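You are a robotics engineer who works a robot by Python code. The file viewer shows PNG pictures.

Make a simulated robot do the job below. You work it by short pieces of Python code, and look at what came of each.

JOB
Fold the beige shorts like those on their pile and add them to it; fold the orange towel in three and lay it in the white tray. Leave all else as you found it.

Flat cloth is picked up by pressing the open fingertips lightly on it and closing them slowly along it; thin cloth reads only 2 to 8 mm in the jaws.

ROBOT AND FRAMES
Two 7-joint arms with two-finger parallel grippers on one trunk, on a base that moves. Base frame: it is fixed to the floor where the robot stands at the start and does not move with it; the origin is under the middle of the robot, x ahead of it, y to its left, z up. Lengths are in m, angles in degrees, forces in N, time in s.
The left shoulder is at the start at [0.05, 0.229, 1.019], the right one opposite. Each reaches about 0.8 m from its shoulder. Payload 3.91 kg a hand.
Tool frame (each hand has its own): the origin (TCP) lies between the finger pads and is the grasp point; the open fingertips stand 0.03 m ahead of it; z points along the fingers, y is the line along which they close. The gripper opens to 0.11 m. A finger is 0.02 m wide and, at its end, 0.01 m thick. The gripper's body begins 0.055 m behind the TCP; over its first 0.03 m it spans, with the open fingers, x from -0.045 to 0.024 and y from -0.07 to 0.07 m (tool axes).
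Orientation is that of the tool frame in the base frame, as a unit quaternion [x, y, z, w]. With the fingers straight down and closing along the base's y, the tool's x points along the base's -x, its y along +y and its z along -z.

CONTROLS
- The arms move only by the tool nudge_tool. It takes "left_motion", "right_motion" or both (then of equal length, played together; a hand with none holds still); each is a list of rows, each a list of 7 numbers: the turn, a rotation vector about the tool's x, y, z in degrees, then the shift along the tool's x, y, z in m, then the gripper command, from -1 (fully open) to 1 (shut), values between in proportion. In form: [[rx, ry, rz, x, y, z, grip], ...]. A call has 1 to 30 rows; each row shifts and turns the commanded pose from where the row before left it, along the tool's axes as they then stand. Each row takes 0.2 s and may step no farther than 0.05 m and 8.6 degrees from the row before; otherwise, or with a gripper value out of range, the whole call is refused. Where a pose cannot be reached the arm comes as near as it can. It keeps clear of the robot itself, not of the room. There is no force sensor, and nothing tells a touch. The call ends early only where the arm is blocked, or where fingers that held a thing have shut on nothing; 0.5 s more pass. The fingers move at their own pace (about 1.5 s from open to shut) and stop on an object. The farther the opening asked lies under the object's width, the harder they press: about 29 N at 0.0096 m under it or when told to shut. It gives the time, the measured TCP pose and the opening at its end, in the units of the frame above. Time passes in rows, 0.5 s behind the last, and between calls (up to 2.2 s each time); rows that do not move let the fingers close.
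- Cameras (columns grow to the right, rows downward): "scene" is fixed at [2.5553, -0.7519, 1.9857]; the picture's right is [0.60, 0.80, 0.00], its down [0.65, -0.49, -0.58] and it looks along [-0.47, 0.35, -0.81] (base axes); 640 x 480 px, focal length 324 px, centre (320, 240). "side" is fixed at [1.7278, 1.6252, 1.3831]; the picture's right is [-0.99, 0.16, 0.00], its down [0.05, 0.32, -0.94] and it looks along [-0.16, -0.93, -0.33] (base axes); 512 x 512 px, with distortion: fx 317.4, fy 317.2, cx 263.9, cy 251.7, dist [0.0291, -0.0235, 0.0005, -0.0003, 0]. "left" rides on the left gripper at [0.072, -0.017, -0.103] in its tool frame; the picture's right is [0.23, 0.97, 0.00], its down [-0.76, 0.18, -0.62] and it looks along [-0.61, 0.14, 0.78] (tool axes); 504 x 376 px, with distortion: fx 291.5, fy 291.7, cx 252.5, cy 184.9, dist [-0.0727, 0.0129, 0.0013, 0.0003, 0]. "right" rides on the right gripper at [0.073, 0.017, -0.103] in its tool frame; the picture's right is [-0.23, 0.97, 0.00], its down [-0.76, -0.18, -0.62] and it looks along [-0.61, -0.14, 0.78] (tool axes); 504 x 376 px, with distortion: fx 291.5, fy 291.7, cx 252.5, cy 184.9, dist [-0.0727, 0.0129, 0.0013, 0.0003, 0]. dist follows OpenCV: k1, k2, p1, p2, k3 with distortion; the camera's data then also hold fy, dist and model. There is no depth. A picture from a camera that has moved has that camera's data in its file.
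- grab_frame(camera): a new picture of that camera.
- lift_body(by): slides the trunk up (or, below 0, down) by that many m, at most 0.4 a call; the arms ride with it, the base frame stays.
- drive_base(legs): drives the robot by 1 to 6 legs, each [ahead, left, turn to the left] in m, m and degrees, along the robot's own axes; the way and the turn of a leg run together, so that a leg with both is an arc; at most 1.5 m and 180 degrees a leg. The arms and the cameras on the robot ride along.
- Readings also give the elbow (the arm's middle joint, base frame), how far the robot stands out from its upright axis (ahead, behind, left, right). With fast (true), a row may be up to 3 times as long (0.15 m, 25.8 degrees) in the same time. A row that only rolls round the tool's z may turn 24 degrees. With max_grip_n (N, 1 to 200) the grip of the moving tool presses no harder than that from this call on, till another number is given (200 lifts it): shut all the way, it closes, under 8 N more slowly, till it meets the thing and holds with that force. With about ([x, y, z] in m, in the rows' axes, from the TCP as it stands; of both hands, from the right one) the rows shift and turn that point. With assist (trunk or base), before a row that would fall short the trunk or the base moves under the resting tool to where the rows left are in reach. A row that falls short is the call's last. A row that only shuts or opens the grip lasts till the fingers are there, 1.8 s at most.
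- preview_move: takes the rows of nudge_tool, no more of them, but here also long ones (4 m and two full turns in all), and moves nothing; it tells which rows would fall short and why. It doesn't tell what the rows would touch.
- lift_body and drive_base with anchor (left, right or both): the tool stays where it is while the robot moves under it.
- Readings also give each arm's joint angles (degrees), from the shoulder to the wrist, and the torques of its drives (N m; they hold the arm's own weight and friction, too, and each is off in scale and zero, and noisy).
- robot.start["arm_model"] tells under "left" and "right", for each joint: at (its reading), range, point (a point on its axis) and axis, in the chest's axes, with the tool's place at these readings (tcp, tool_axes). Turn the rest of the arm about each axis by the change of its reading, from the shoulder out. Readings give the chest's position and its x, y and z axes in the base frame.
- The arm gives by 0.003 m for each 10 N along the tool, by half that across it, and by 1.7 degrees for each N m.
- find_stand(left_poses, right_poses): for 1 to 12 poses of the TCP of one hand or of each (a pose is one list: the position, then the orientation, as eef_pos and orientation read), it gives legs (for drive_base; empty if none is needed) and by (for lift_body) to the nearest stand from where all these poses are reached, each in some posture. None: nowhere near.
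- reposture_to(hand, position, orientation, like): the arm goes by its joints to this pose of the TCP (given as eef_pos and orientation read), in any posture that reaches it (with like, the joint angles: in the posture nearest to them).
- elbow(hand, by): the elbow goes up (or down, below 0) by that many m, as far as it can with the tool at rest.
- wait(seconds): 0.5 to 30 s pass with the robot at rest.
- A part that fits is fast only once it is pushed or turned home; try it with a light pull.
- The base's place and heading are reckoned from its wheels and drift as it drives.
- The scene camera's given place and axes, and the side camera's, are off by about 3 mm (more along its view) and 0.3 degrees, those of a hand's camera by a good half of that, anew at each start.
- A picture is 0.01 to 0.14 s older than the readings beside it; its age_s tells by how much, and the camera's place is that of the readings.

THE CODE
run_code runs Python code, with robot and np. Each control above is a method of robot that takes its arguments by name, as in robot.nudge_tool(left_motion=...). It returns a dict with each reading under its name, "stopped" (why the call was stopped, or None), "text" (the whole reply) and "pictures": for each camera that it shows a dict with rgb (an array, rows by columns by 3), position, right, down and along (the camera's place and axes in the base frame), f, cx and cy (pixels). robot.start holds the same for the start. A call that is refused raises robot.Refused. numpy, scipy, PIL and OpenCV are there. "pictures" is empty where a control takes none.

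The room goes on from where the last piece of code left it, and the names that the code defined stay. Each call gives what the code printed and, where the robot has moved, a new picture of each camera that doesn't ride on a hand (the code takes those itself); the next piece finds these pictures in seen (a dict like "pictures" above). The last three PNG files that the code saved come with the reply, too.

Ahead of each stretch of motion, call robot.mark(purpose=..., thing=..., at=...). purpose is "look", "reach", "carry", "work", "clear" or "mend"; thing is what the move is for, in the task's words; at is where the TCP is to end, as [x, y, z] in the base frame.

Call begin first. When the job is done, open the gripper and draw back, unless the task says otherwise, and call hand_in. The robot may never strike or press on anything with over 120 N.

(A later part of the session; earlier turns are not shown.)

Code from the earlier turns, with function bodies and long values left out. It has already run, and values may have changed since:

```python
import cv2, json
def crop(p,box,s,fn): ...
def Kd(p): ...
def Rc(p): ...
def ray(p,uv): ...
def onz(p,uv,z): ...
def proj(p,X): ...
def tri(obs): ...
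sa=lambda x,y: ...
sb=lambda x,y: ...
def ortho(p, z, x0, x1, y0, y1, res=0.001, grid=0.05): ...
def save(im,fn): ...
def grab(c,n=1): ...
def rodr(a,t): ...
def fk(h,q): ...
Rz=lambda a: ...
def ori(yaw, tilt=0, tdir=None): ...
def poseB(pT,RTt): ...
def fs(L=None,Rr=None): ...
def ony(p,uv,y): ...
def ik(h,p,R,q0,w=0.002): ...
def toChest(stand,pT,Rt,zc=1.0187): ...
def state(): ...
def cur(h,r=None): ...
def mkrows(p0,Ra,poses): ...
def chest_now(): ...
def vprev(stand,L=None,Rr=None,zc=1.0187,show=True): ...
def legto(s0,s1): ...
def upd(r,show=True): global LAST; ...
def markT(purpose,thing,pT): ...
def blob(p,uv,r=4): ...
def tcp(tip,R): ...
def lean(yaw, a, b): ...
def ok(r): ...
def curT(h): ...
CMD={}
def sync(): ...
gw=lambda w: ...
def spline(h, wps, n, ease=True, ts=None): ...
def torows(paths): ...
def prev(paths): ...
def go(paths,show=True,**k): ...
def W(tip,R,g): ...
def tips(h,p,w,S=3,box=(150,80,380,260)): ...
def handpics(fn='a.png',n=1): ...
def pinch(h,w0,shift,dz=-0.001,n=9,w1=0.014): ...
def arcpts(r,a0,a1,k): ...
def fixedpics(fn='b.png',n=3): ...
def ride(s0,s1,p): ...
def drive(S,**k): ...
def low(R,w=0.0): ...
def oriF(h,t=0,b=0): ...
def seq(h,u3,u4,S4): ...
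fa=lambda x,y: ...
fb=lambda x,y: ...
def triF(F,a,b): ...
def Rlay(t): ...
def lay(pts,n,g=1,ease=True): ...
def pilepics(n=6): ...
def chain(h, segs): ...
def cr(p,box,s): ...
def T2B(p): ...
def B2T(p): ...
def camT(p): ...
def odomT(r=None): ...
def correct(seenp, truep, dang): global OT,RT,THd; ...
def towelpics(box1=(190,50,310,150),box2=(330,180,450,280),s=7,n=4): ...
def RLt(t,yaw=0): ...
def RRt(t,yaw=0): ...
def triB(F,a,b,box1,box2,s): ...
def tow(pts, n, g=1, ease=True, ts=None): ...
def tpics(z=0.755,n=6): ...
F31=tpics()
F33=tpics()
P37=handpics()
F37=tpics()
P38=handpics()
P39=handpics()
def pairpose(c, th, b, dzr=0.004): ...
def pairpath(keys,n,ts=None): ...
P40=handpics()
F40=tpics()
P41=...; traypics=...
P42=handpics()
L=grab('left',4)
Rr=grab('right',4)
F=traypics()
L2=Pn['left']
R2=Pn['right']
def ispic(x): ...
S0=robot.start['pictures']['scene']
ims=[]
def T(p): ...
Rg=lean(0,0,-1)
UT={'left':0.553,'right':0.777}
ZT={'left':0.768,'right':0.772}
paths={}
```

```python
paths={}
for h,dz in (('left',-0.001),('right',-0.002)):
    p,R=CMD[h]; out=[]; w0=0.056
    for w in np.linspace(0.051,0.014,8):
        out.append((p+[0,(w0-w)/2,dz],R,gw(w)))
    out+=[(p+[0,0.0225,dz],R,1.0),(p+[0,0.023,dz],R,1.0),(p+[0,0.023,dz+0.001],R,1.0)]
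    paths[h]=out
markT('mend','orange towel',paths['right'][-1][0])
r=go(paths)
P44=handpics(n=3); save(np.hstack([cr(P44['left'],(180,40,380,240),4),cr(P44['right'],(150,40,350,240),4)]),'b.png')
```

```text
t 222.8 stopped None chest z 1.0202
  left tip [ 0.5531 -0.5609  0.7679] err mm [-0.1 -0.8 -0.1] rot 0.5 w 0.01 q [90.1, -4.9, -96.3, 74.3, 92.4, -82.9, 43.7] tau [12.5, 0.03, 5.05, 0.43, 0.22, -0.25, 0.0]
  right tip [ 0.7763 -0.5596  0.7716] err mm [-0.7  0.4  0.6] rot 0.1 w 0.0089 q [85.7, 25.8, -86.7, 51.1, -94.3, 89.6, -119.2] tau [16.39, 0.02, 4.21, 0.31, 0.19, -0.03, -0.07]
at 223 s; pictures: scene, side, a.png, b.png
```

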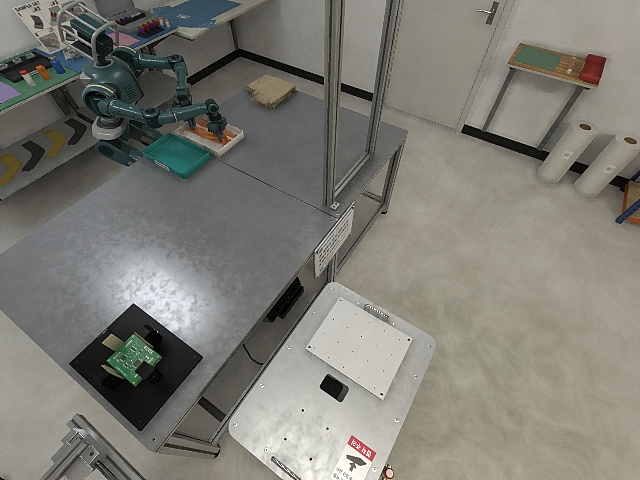

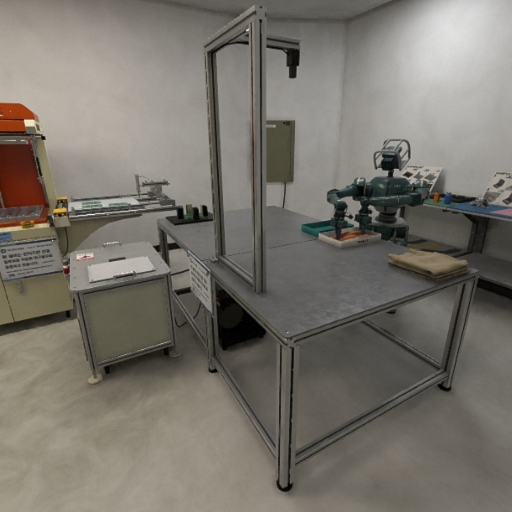

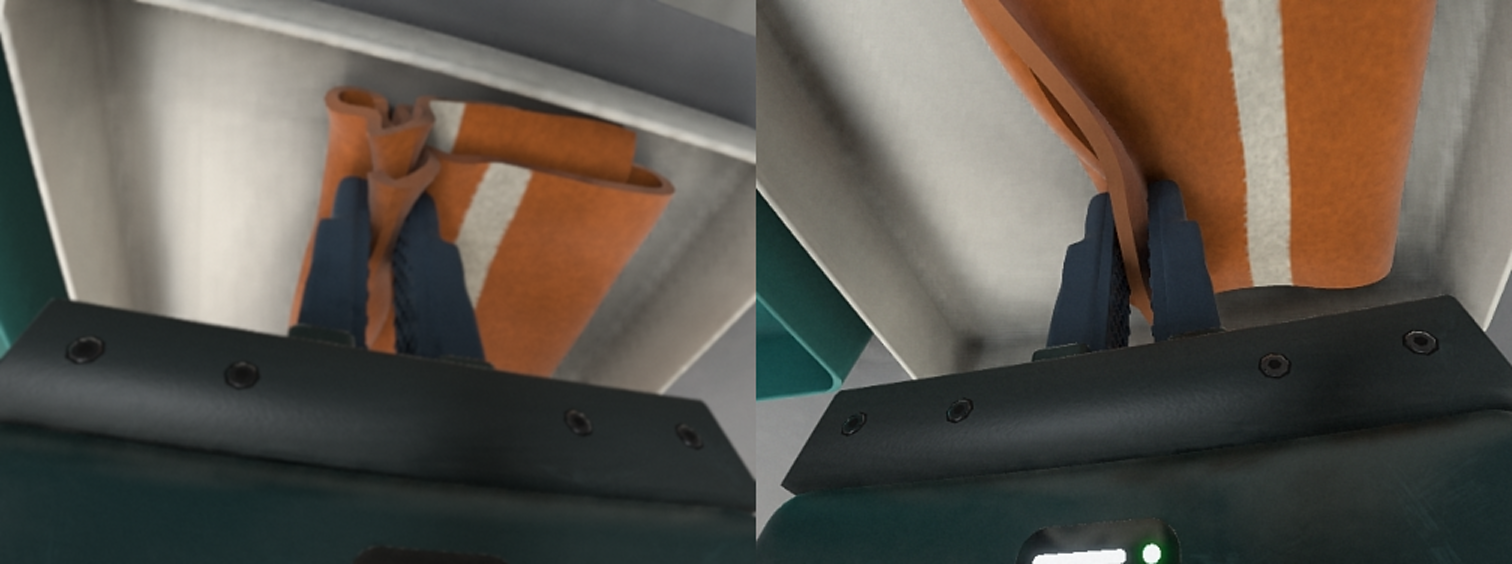

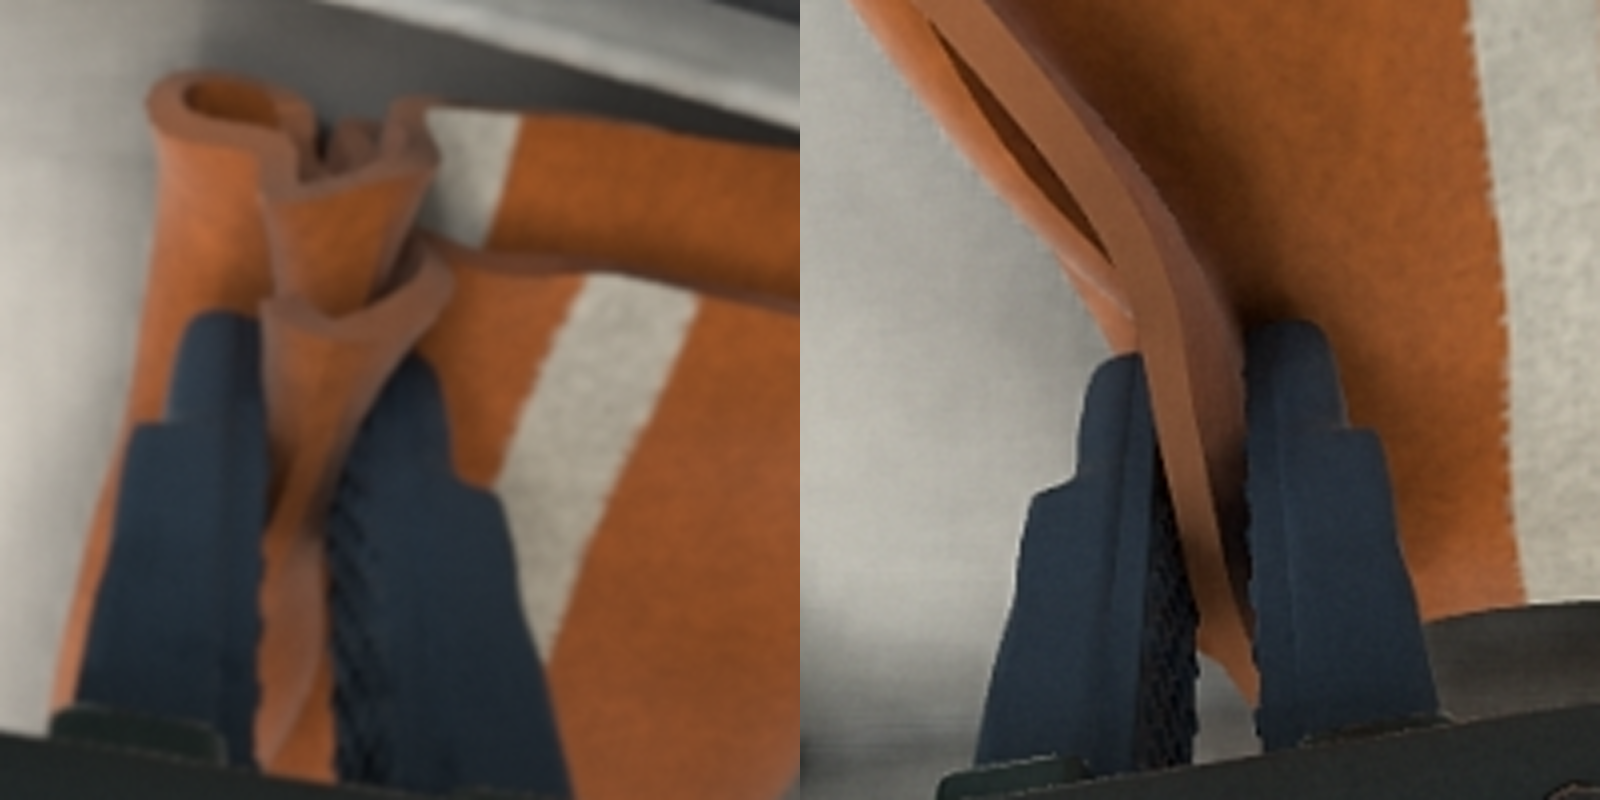

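```python
paths={}
for h in ('left','right'):
    paths[h]=spline(h,[W([UT[h],-0.565,ZT[h]+0.018],lean(0,0,-8),1),W([UT[h],-0.582,ZT[h]+0.036],lean(0,0,-20),1)],6)
prev(paths)
markT('mend','orange towel',paths['right'][-1][0])
r=go(paths)
P45=handpics(n=3); save(np.hstack([cr(P45['left'],(180,20,380,220),4),cr(P45['right'],(130,20,330,220),4)]),'c.png'); F45=traypics()
```

```text
preview: every row is in reach
t 224.3 stopped None chest z 1.0202
  left tip [ 0.5537 -0.583   0.8036] err mm [ 0.6 -0.9 -0.4] rot 0.4 w 0.0097 q [85.9, 1.1, -86.3, 75.1, 100.9, -79.9, 37.5] tau [13.58, -0.93, 6.93, 0.96, 0.51, 0.22, 0.03]
  right tip [ 0.7767 -0.5819  0.8079] err mm [-0.3  0.1 -0.1] rot 0.1 w 0.0085 q [90.6, 13.0, -93.9, 32.9, -98.2, 104.8, -126.1] tau [17.54, 0.31, 2.76, -0.26, -0.41, 0.35, -0.1]
at 224 s; pictures: scene, side, a.png, c.png, b.png
```

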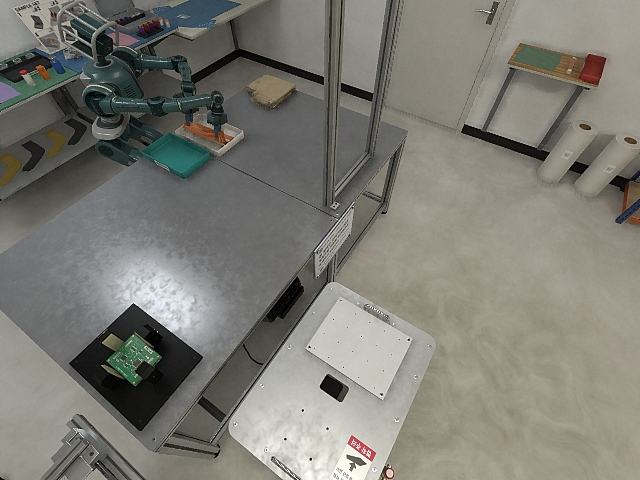

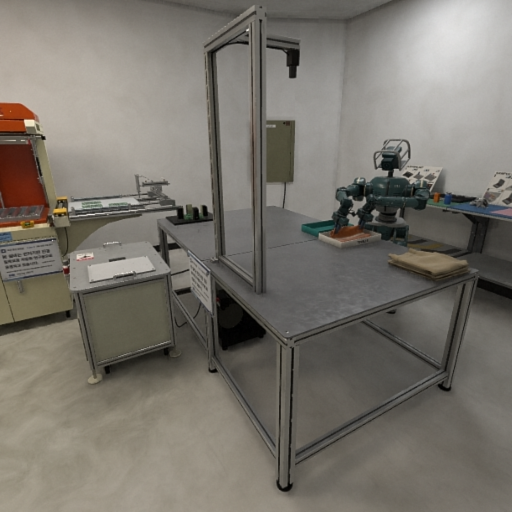

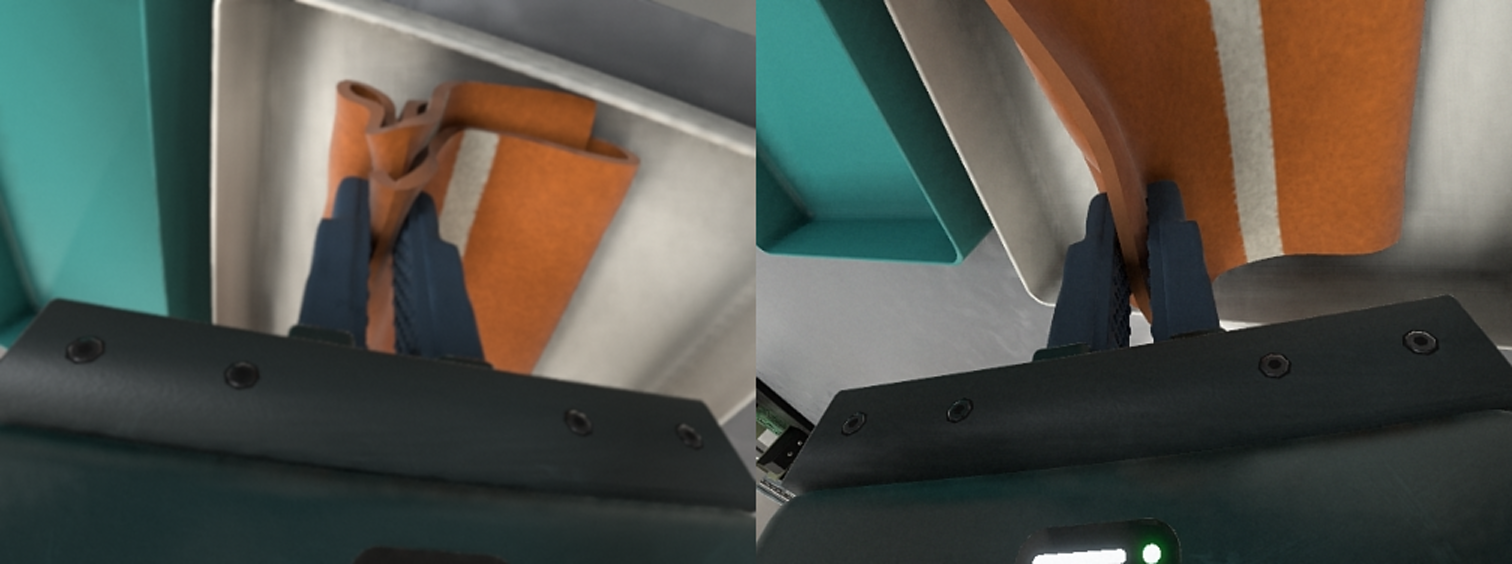

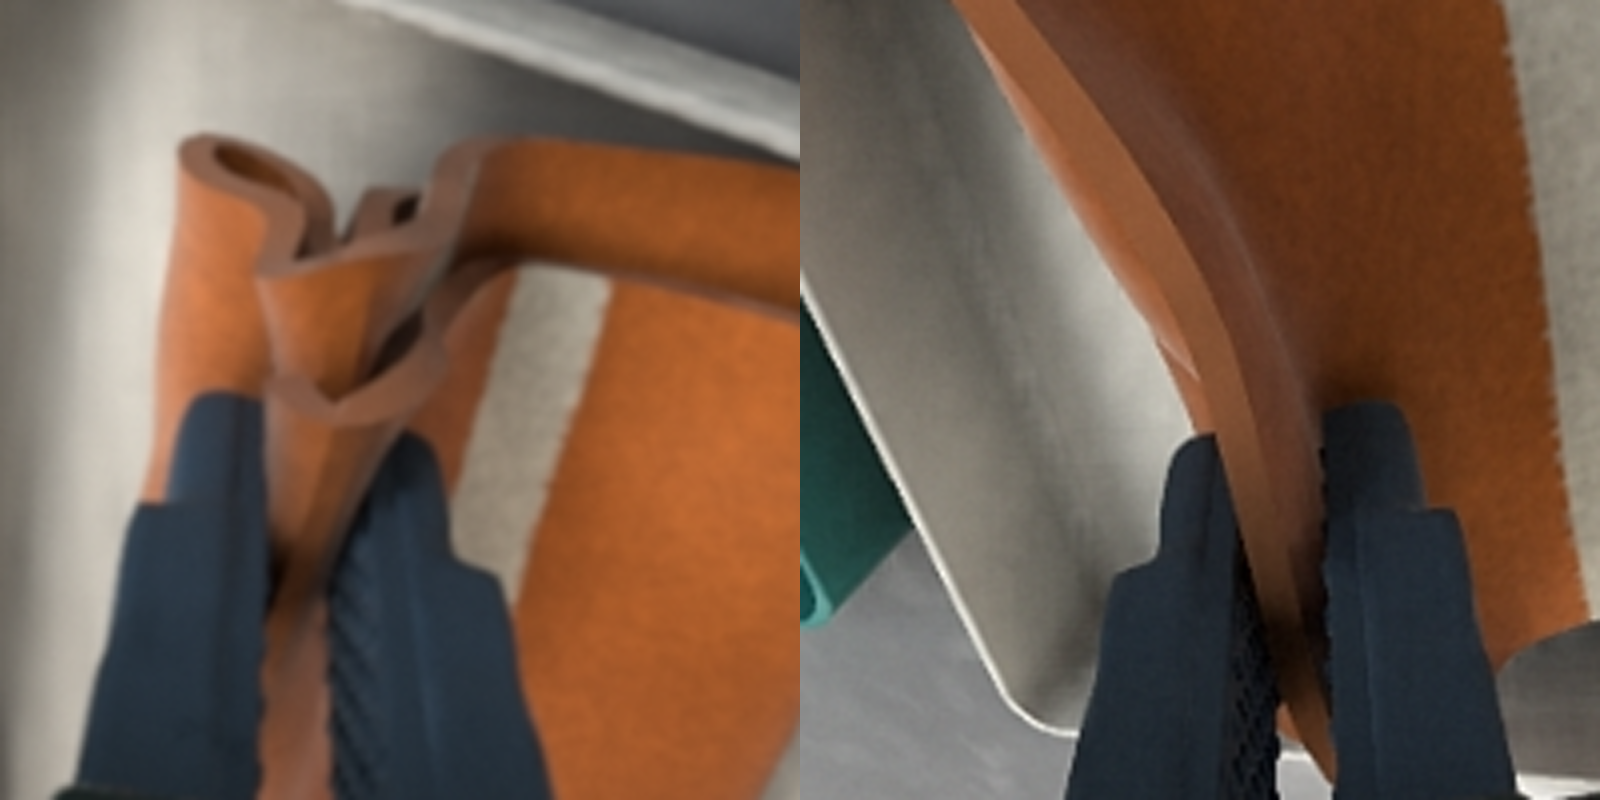

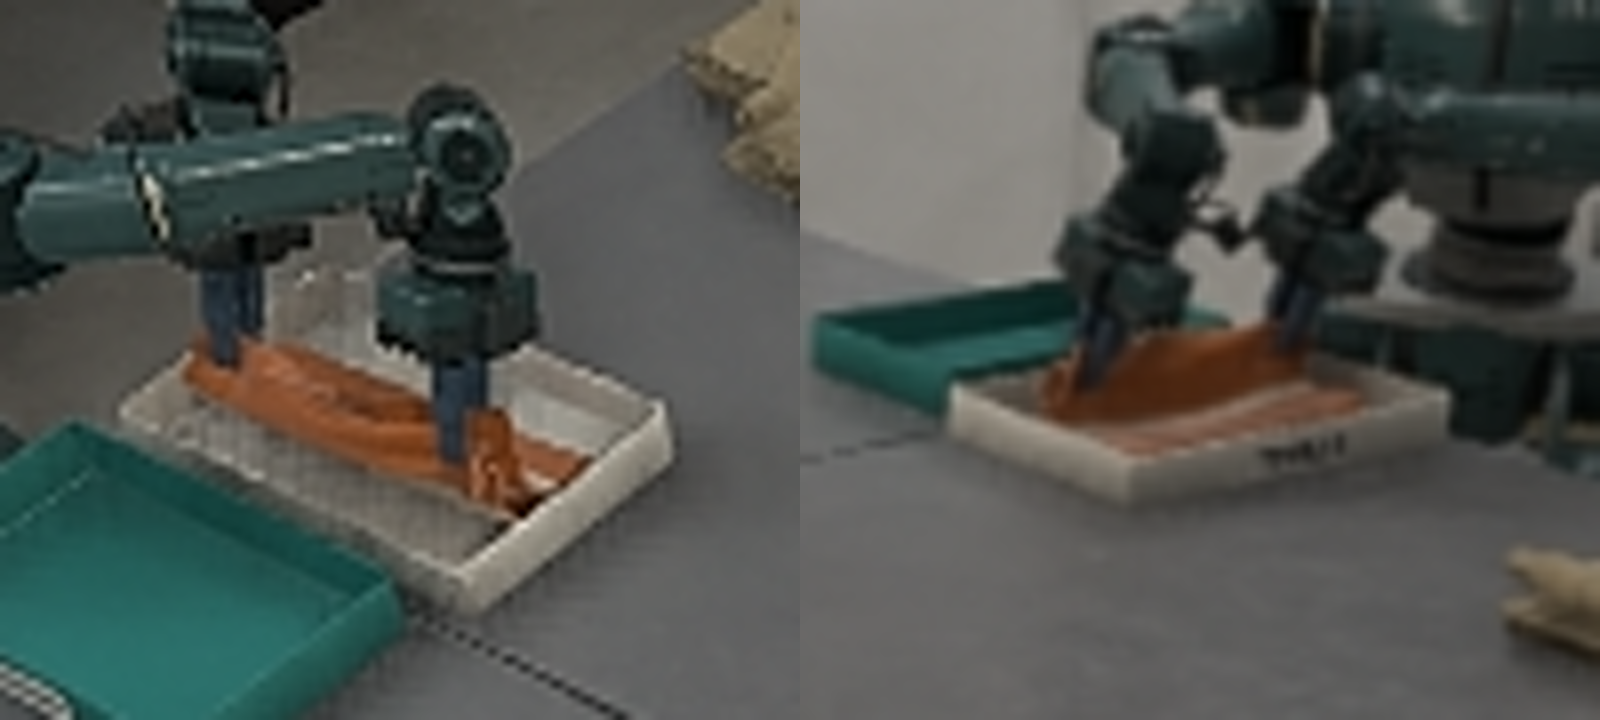

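```python
Fx=dict(scene=grab('scene',16),side=grab('side',12))
im=cr(Fx['scene'],(178,115,238,155),24)
im=np.clip((im.astype(float)-20)*1.4,0,255).astype(np.uint8)
def proj(p,X):
    Xc=(np.array(X)-p['position'])@Rc(p).T; K,d=Kd(p)
    return cv2.projectPoints(Xc.reshape(1,3),np.zeros(3),np.zeros(3),K,np.array(d,float))[0].ravel()
im=np.ascontiguousarray(im)
for h in ('left','right'):
    p,R=curT(h); uv=proj(camT(Fx['scene']),p+0.03*R[:,2]); print(h,uv); cv2.circle(im,(int((uv[0]-178+.5)*24),int((uv[1]-115+.5)*24)),5,(0,255,0),-1)
save(im,'a.png')
save(np.clip((cr(Fx['side'],(320,215,380,250),24).astype(float)-10)*1.5,0,255).astype(np.uint8),'b.png')
print('Y near',onz(camT(P45['left']),(637/1.5,160/1.5),0.766),'Y far',onz(camT(P45['right']),((1400-756)/1.5,240/1.5),0.770))
```

```text
left [190.49695149 125.55558041]
right [217.80549846 137.3231653 ]
Y near [ 0.51952308 -0.50673583  0.766     ] Y far [ 0.81752933 -0.49257689  0.77      ]
at 224 s; pictures: a.png, b.png
```

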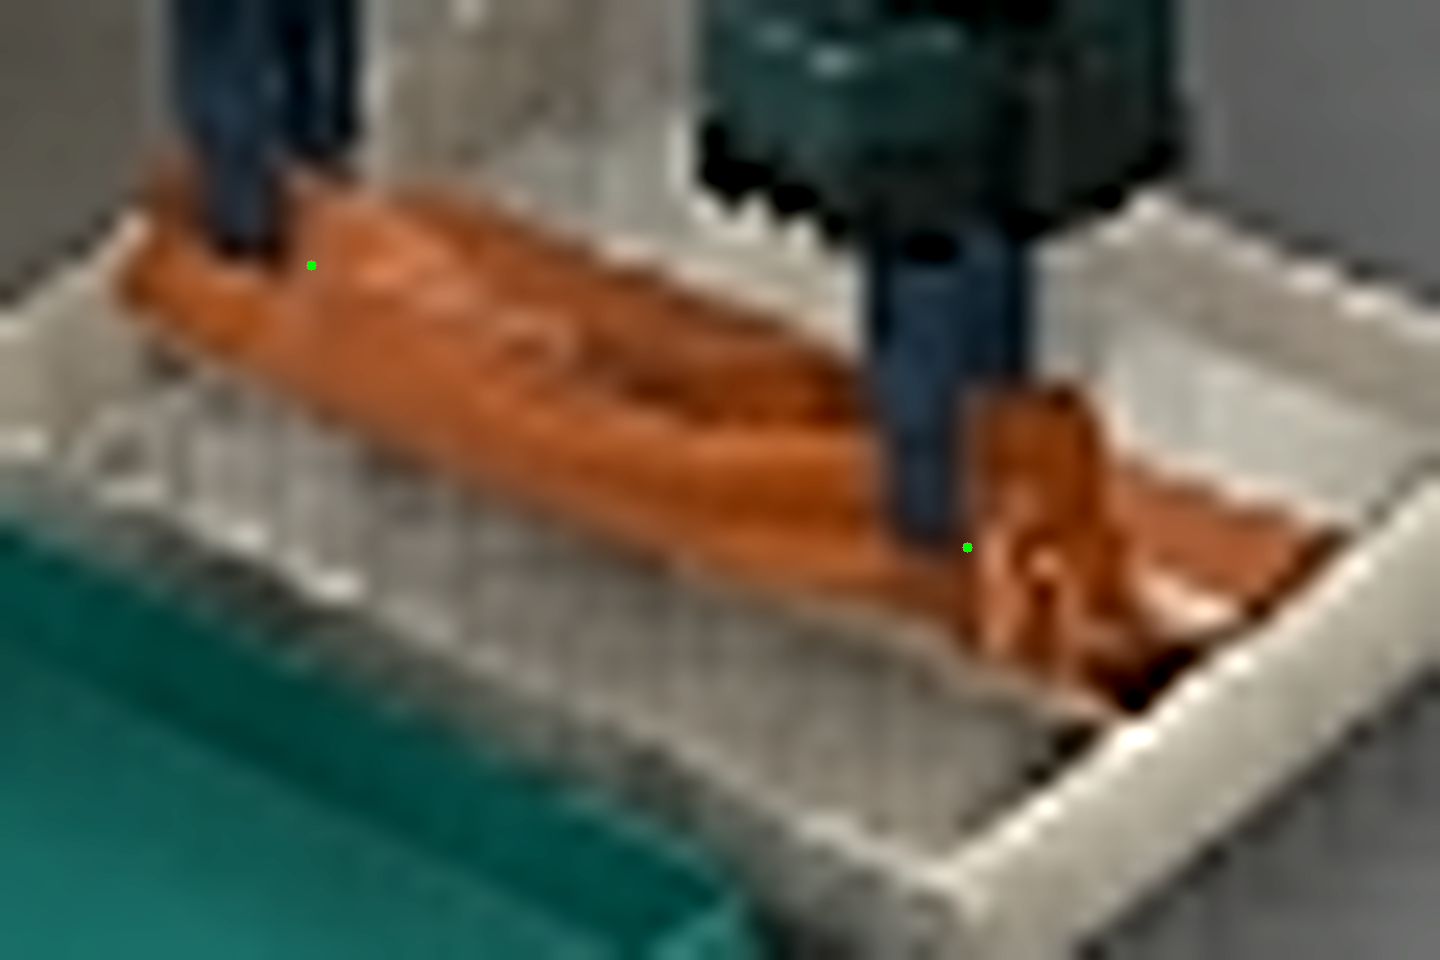

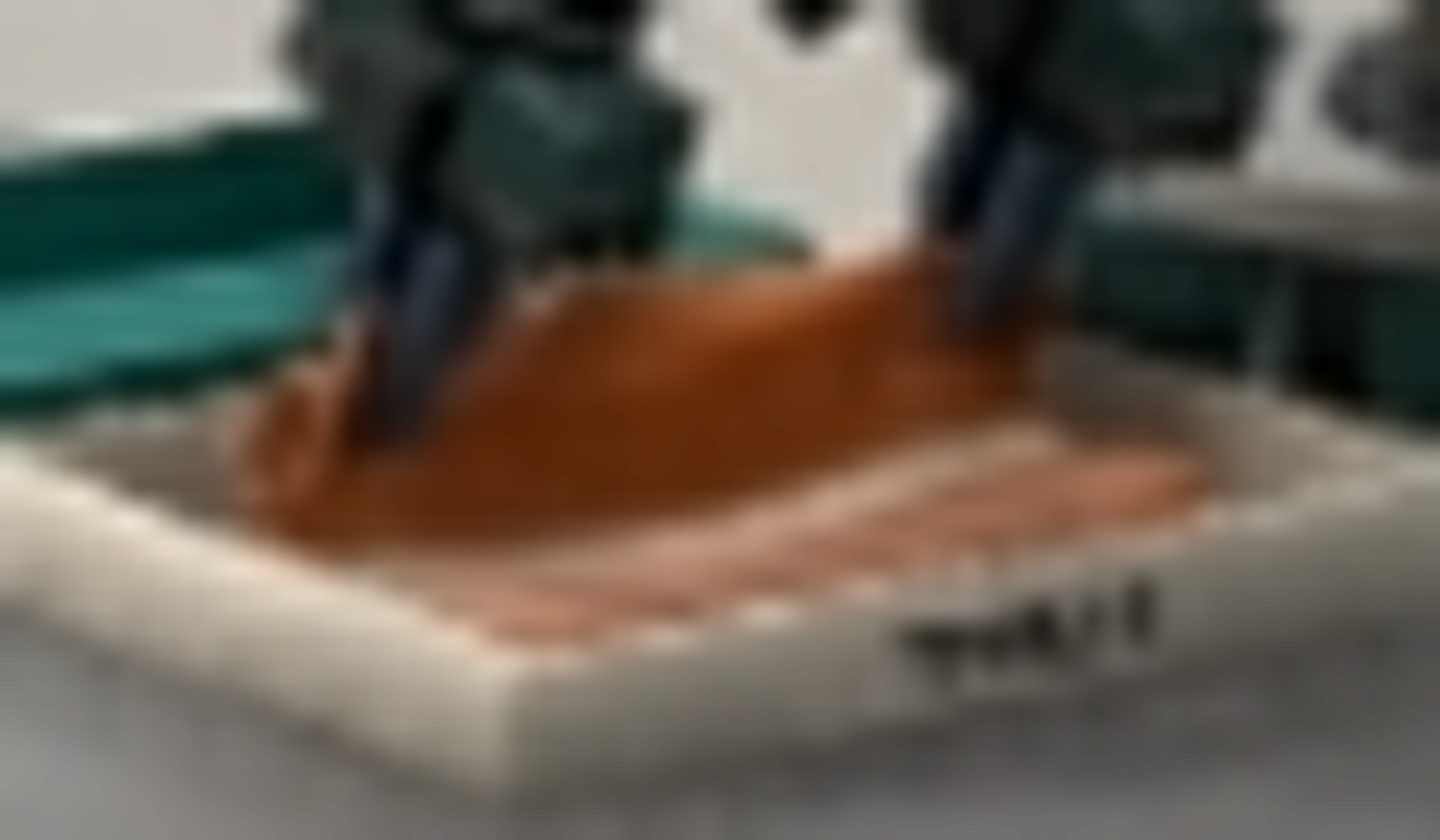

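```python
paths={}
for h in ('left','right'):
    paths[h]=spline(h,[W([UT[h],-0.598,ZT[h]+0.018],lean(0,0,-25),1),W([UT[h],-0.588,ZT[h]+0.004],lean(0,0,-13),1),W([UT[h],-0.574,ZT[h]-0.004],lean(0,0,7),1)],12,ts=[0,0.3,0.6,1.0])
prev(paths)
markT('mend','orange towel',paths['right'][-1][0])
r=go(paths)
P46=handpics(n=3); save(np.hstack([cr(P46['left'],(180,20,380,220),4),cr(P46['right'],(130,20,330,220),4)]),'c.png'); F46=traypics()
```

```text
preview: every row is in reach
t 227.2 stopped None chest z 1.0201
  left tip [ 0.5531 -0.5762  0.7656] err mm [-0.  -2.3  1.6] rot 0.3 w 0.0093 q [91.8, -11.6, -99.1, 71.6, 89.7, -86.6, 47.8] tau [11.88, 0.39, 3.58, 0.19, -0.13, -0.66, 0.1]
  right tip [ 0.7764 -0.5744  0.7705] err mm [-0.6 -0.3  2.5] rot 0.2 w 0.0083 q [83.5, 34.7, -83.8, 61.6, -92.5, 83.8, -118.0] tau [12.76, 0.62, 4.69, 0.71, 0.43, -0.61, -0.09]
at 227 s; pictures: scene, side, a.png, c.png, b.png
```

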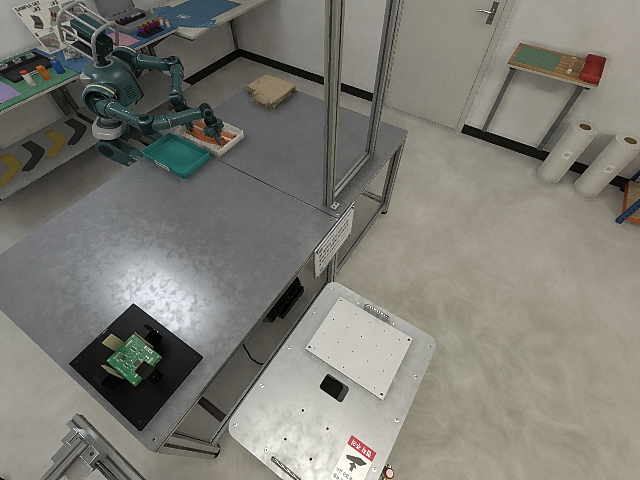

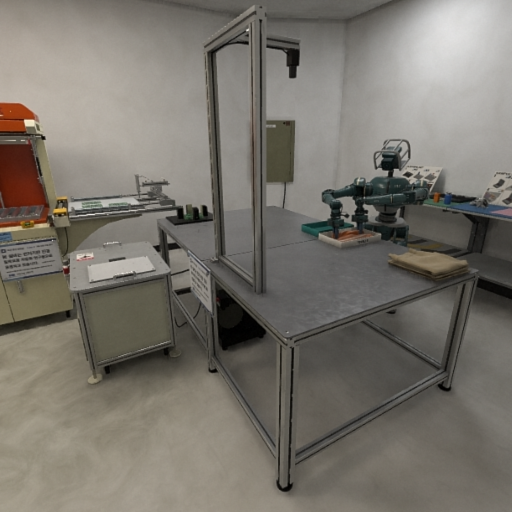

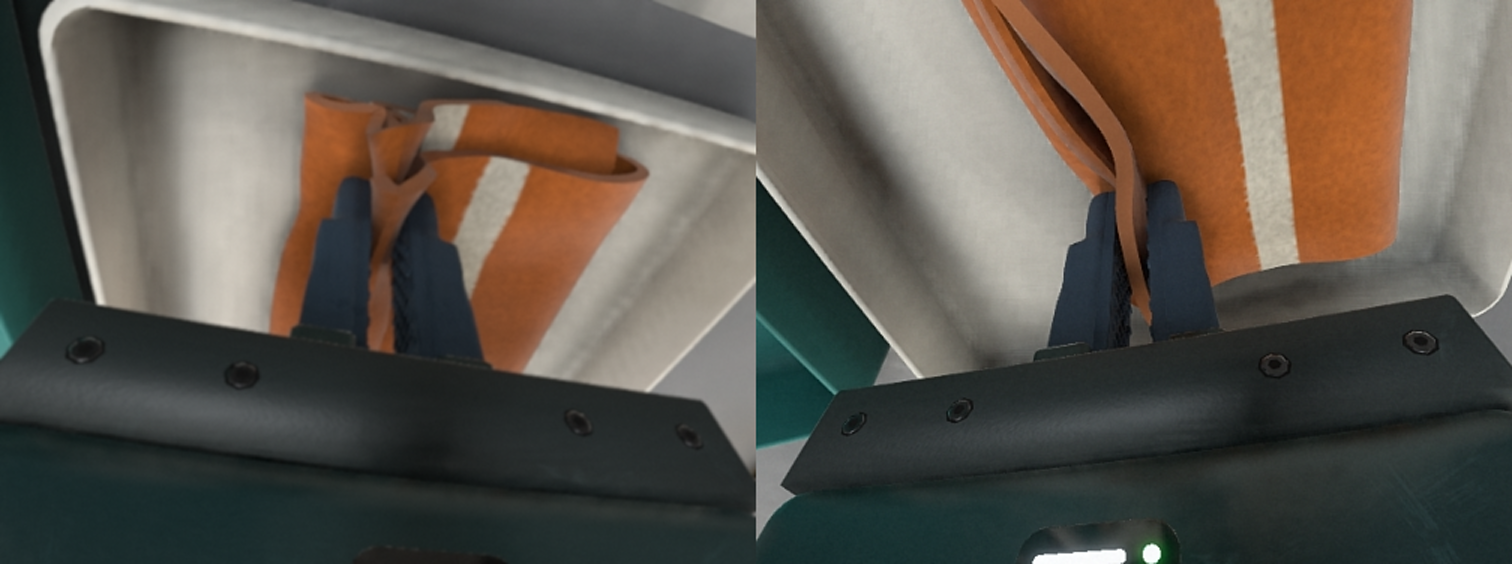

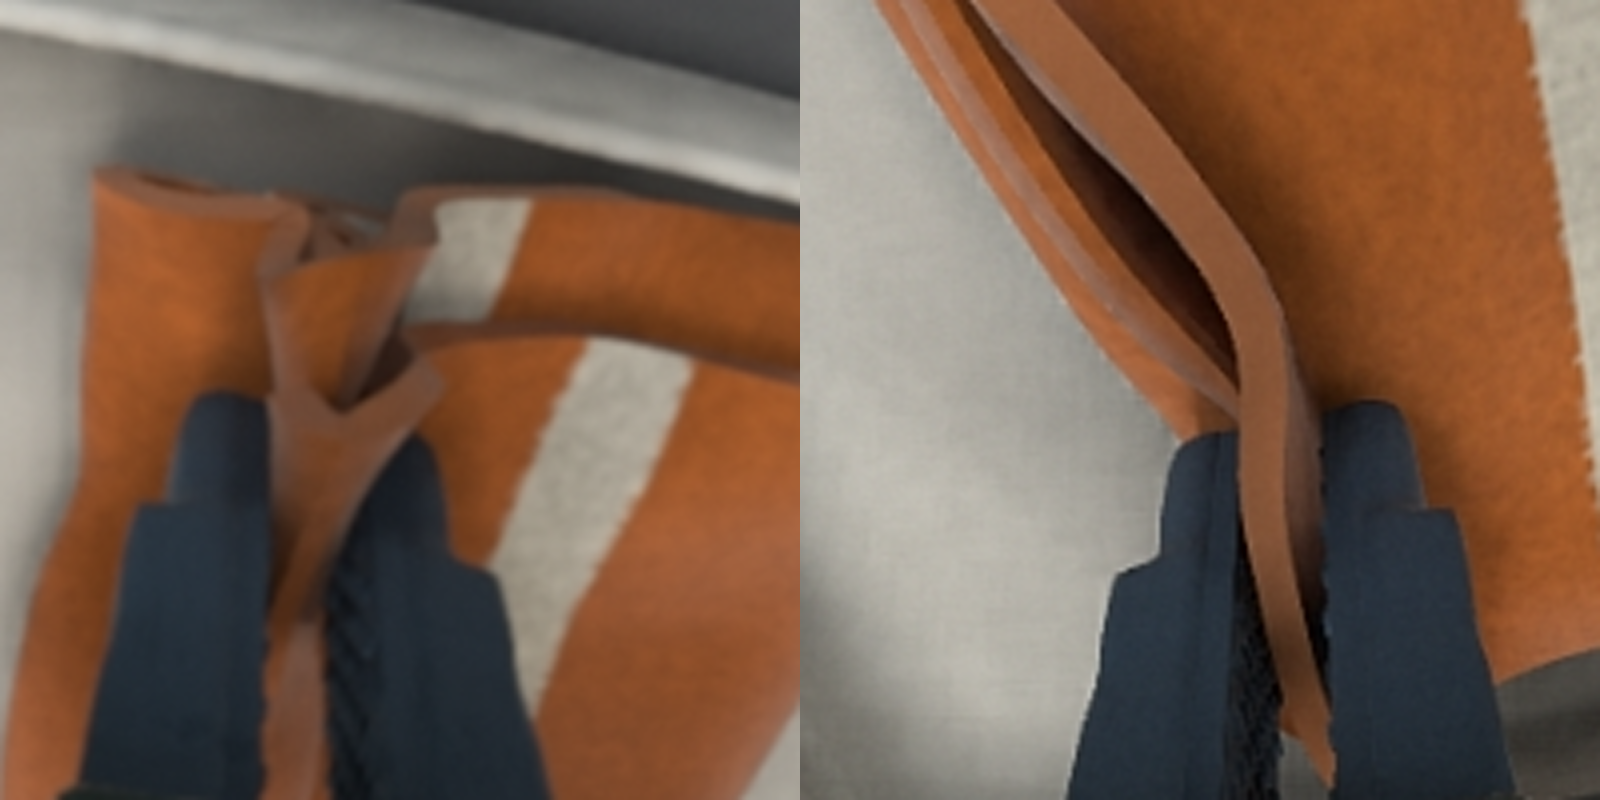

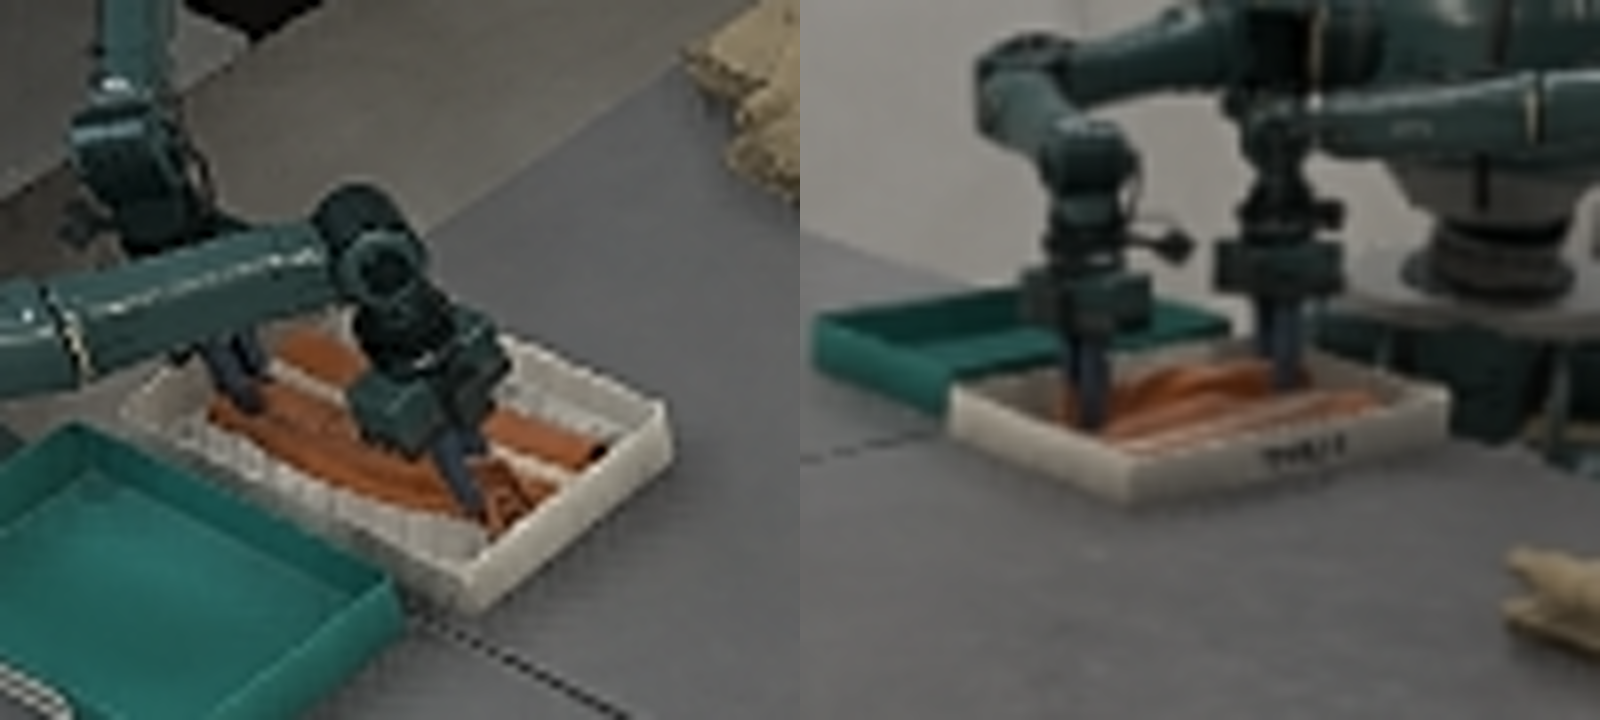

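```python
a=ortho(camT(P46['left']),0.80,0.48,0.87,-0.68,-0.42,0.0005,0.01*5); b=ortho(camT(P46['right']),0.80,0.48,0.87,-0.68,-0.42,0.0005,0.05)
a2=ortho(camT(P46['left']),0.763,0.48,0.87,-0.68,-0.42,0.0005,0.05); b2=ortho(camT(P46['right']),0.767,0.48,0.87,-0.68,-0.42,0.0005,0.05)
save(np.hstack([np.vstack([b[:300],a[400:]]),np.vstack([b2[:300],a2[400:]])]),'a.png')
print('rim left cam',onz(camT(P46['left']),(75/1.5,200/1.5),0.80),'Y near',onz(camT(P46['left']),(648/1.5,172/1.5),0.766),'X near',onz(camT(P46['left']),(303/1.5,97/1.5),0.762))
print('rim right cam',onz(camT(P46['right']),((840-756)/1.5,275/1.5),0.804),'Y far',onz(camT(P46['right']),((1396-756)/1.5,240/1.5),0.770))
```

```text
rim left cam [ 0.54339796 -0.65710792  0.8       ] Y near [ 0.52315032 -0.48231846  0.766     ] X near [ 0.52291029 -0.60643162  0.762     ]
rim right cam [ 0.75516836 -0.65562363  0.804     ] Y far [ 0.82260311 -0.47374493  0.77      ]
at 227 s; pictures: a.png
```

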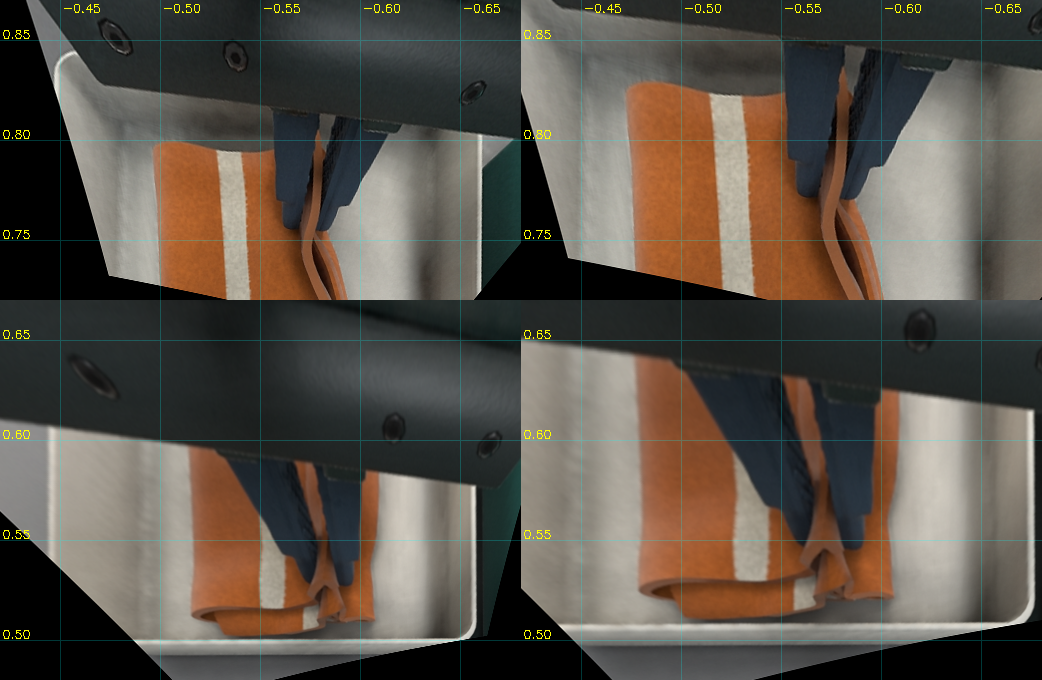

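```python
paths={}
for h,w1,dv,zo in (('left',0.054,0.015,0.0),('right',0.062,0.010,0.004)):
    out=[]; vin=-0.574+0.005
    for i,s in enumerate(np.r_[0.0,np.linspace(0.1,1,10),1.0]):
        w=0.010+(w1-0.010)*s
        b=min(11,np.degrees(np.arcsin(0.003/(w/2+0.005))))
        vc=vin+dv*s-w/2
        out.append(W([UT[h],vc,0.7627+zo],lean(0,0,b),gw(w) if i else gw(0.008)))
    paths[h]=out
prev(paths)
markT('mend','orange towel',paths['right'][-1][0])
r=go(paths)
P47=handpics(n=3); F47=traypics()
```

```text
preview: every row is in reach
t 229.8 stopped None chest z 1.0201
  left tip [ 0.5529 -0.583   0.7623] err mm [-0.2 -1.9 -0.4] rot 0.2 w 0.0539 q [91.6, -11.7, -99.5, 71.5, 91.1, -85.0, 47.9] tau [11.81, 0.03, 6.29, 0.48, 0.14, -0.13, 0.08]
  right tip [ 0.7768 -0.59    0.767 ] err mm [-0.1 -0.1  0.3] rot 0.3 w 0.0625 q [83.7, 36.4, -84.8, 63.2, -92.8, 84.8, -117.8] tau [13.85, 1.39, 4.53, 0.72, -0.07, -0.05, -0.06]
at 230 s; pictures: scene, side, a.png, b.png
```

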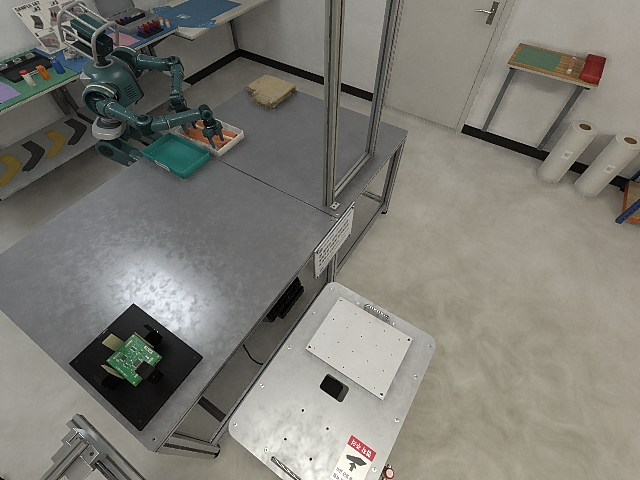

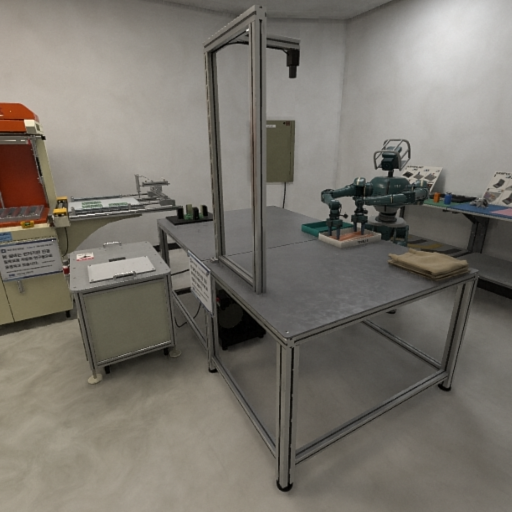

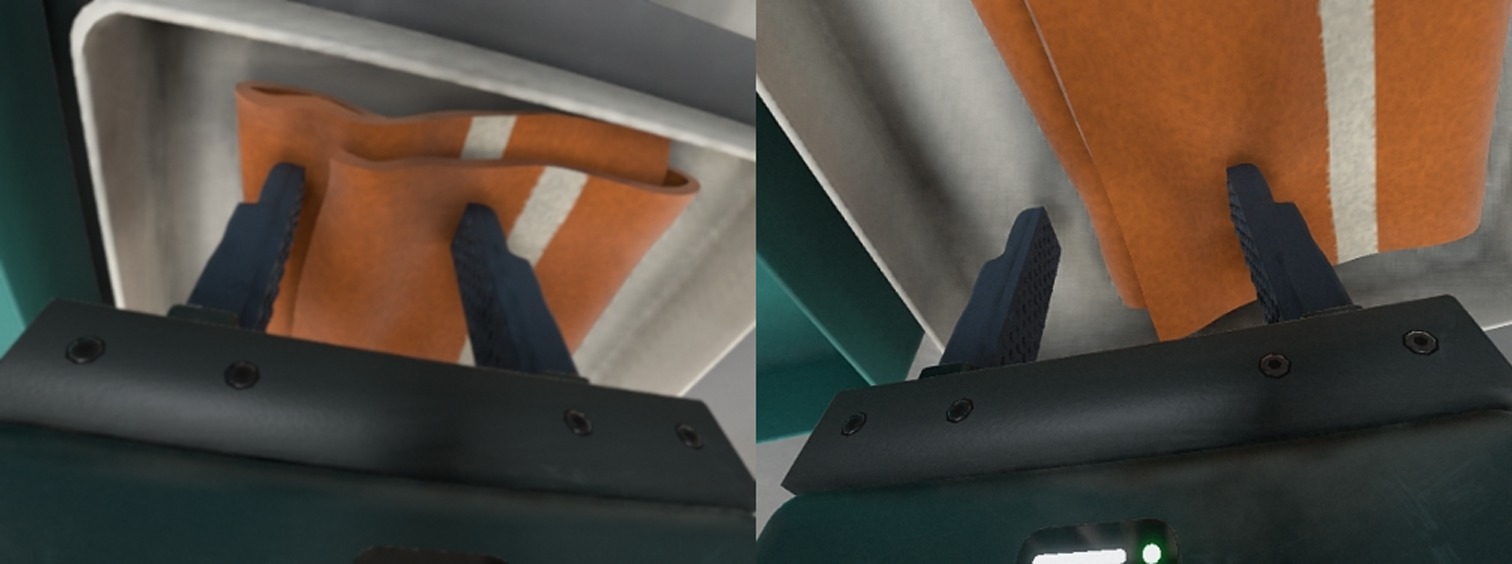

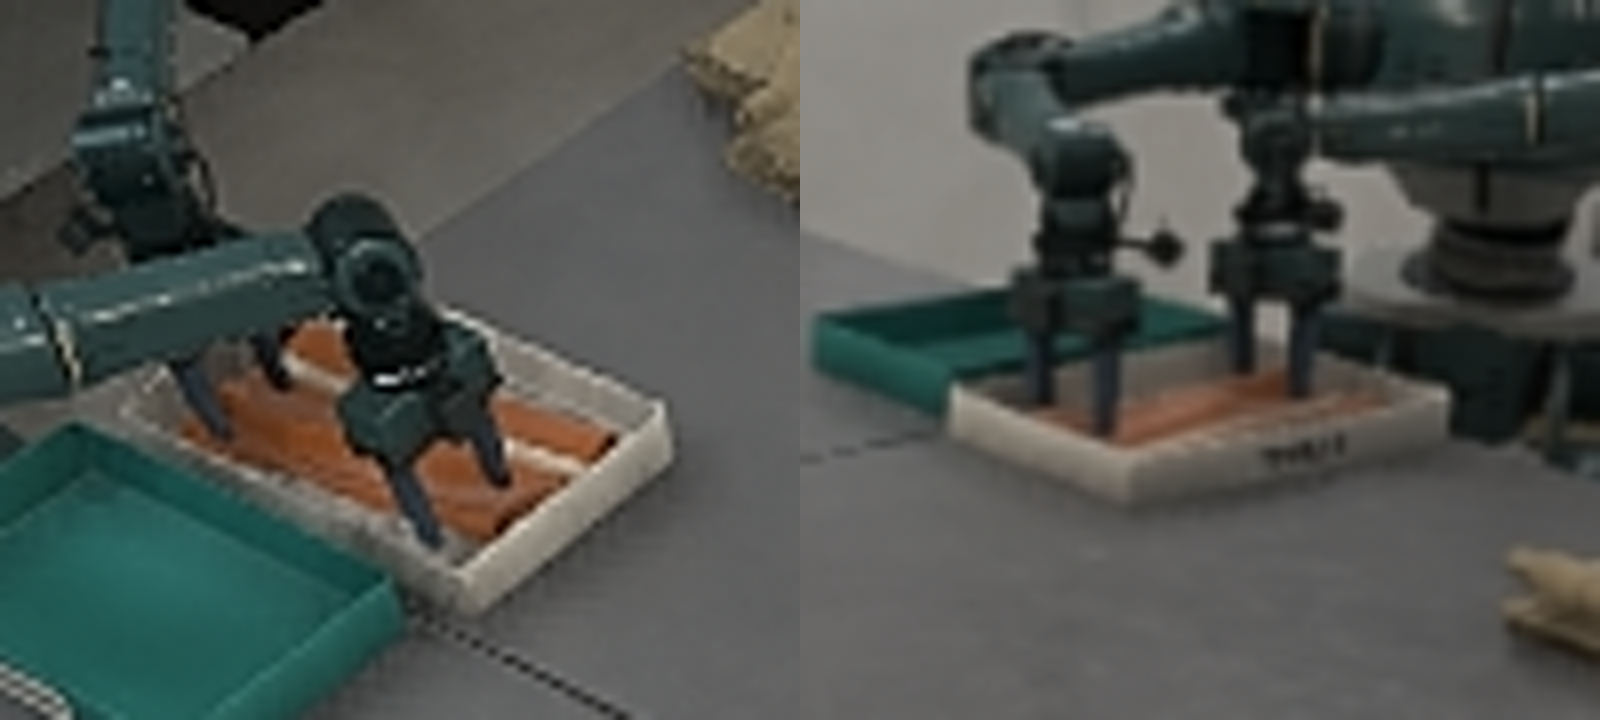

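```python
a2=ortho(camT(P47['left']),0.765,0.48,0.87,-0.68,-0.42,0.0005,0.05); b2=ortho(camT(P47['right']),0.769,0.48,0.87,-0.68,-0.42,0.0005,0.05)
Fx=dict(scene=grab('scene',12),side=grab('side',8))
c=ortho(camT(Fx['scene']),0.768,0.48,0.87,-0.68,-0.42,0.0005,0.05)
save(np.hstack([np.vstack([b2[:340],a2[340:]]),c]),'a.png')
im=cr(Fx['scene'],(178,115,238,155),24); save(np.clip((im.astype(float)-20)*1.4,0,255).astype(np.uint8),'b.png')
save(cr(P47['left'],(140,40,480,240),4),'c.png')
```

```text
at 230 s; pictures: a.png, b.png, c.png
```

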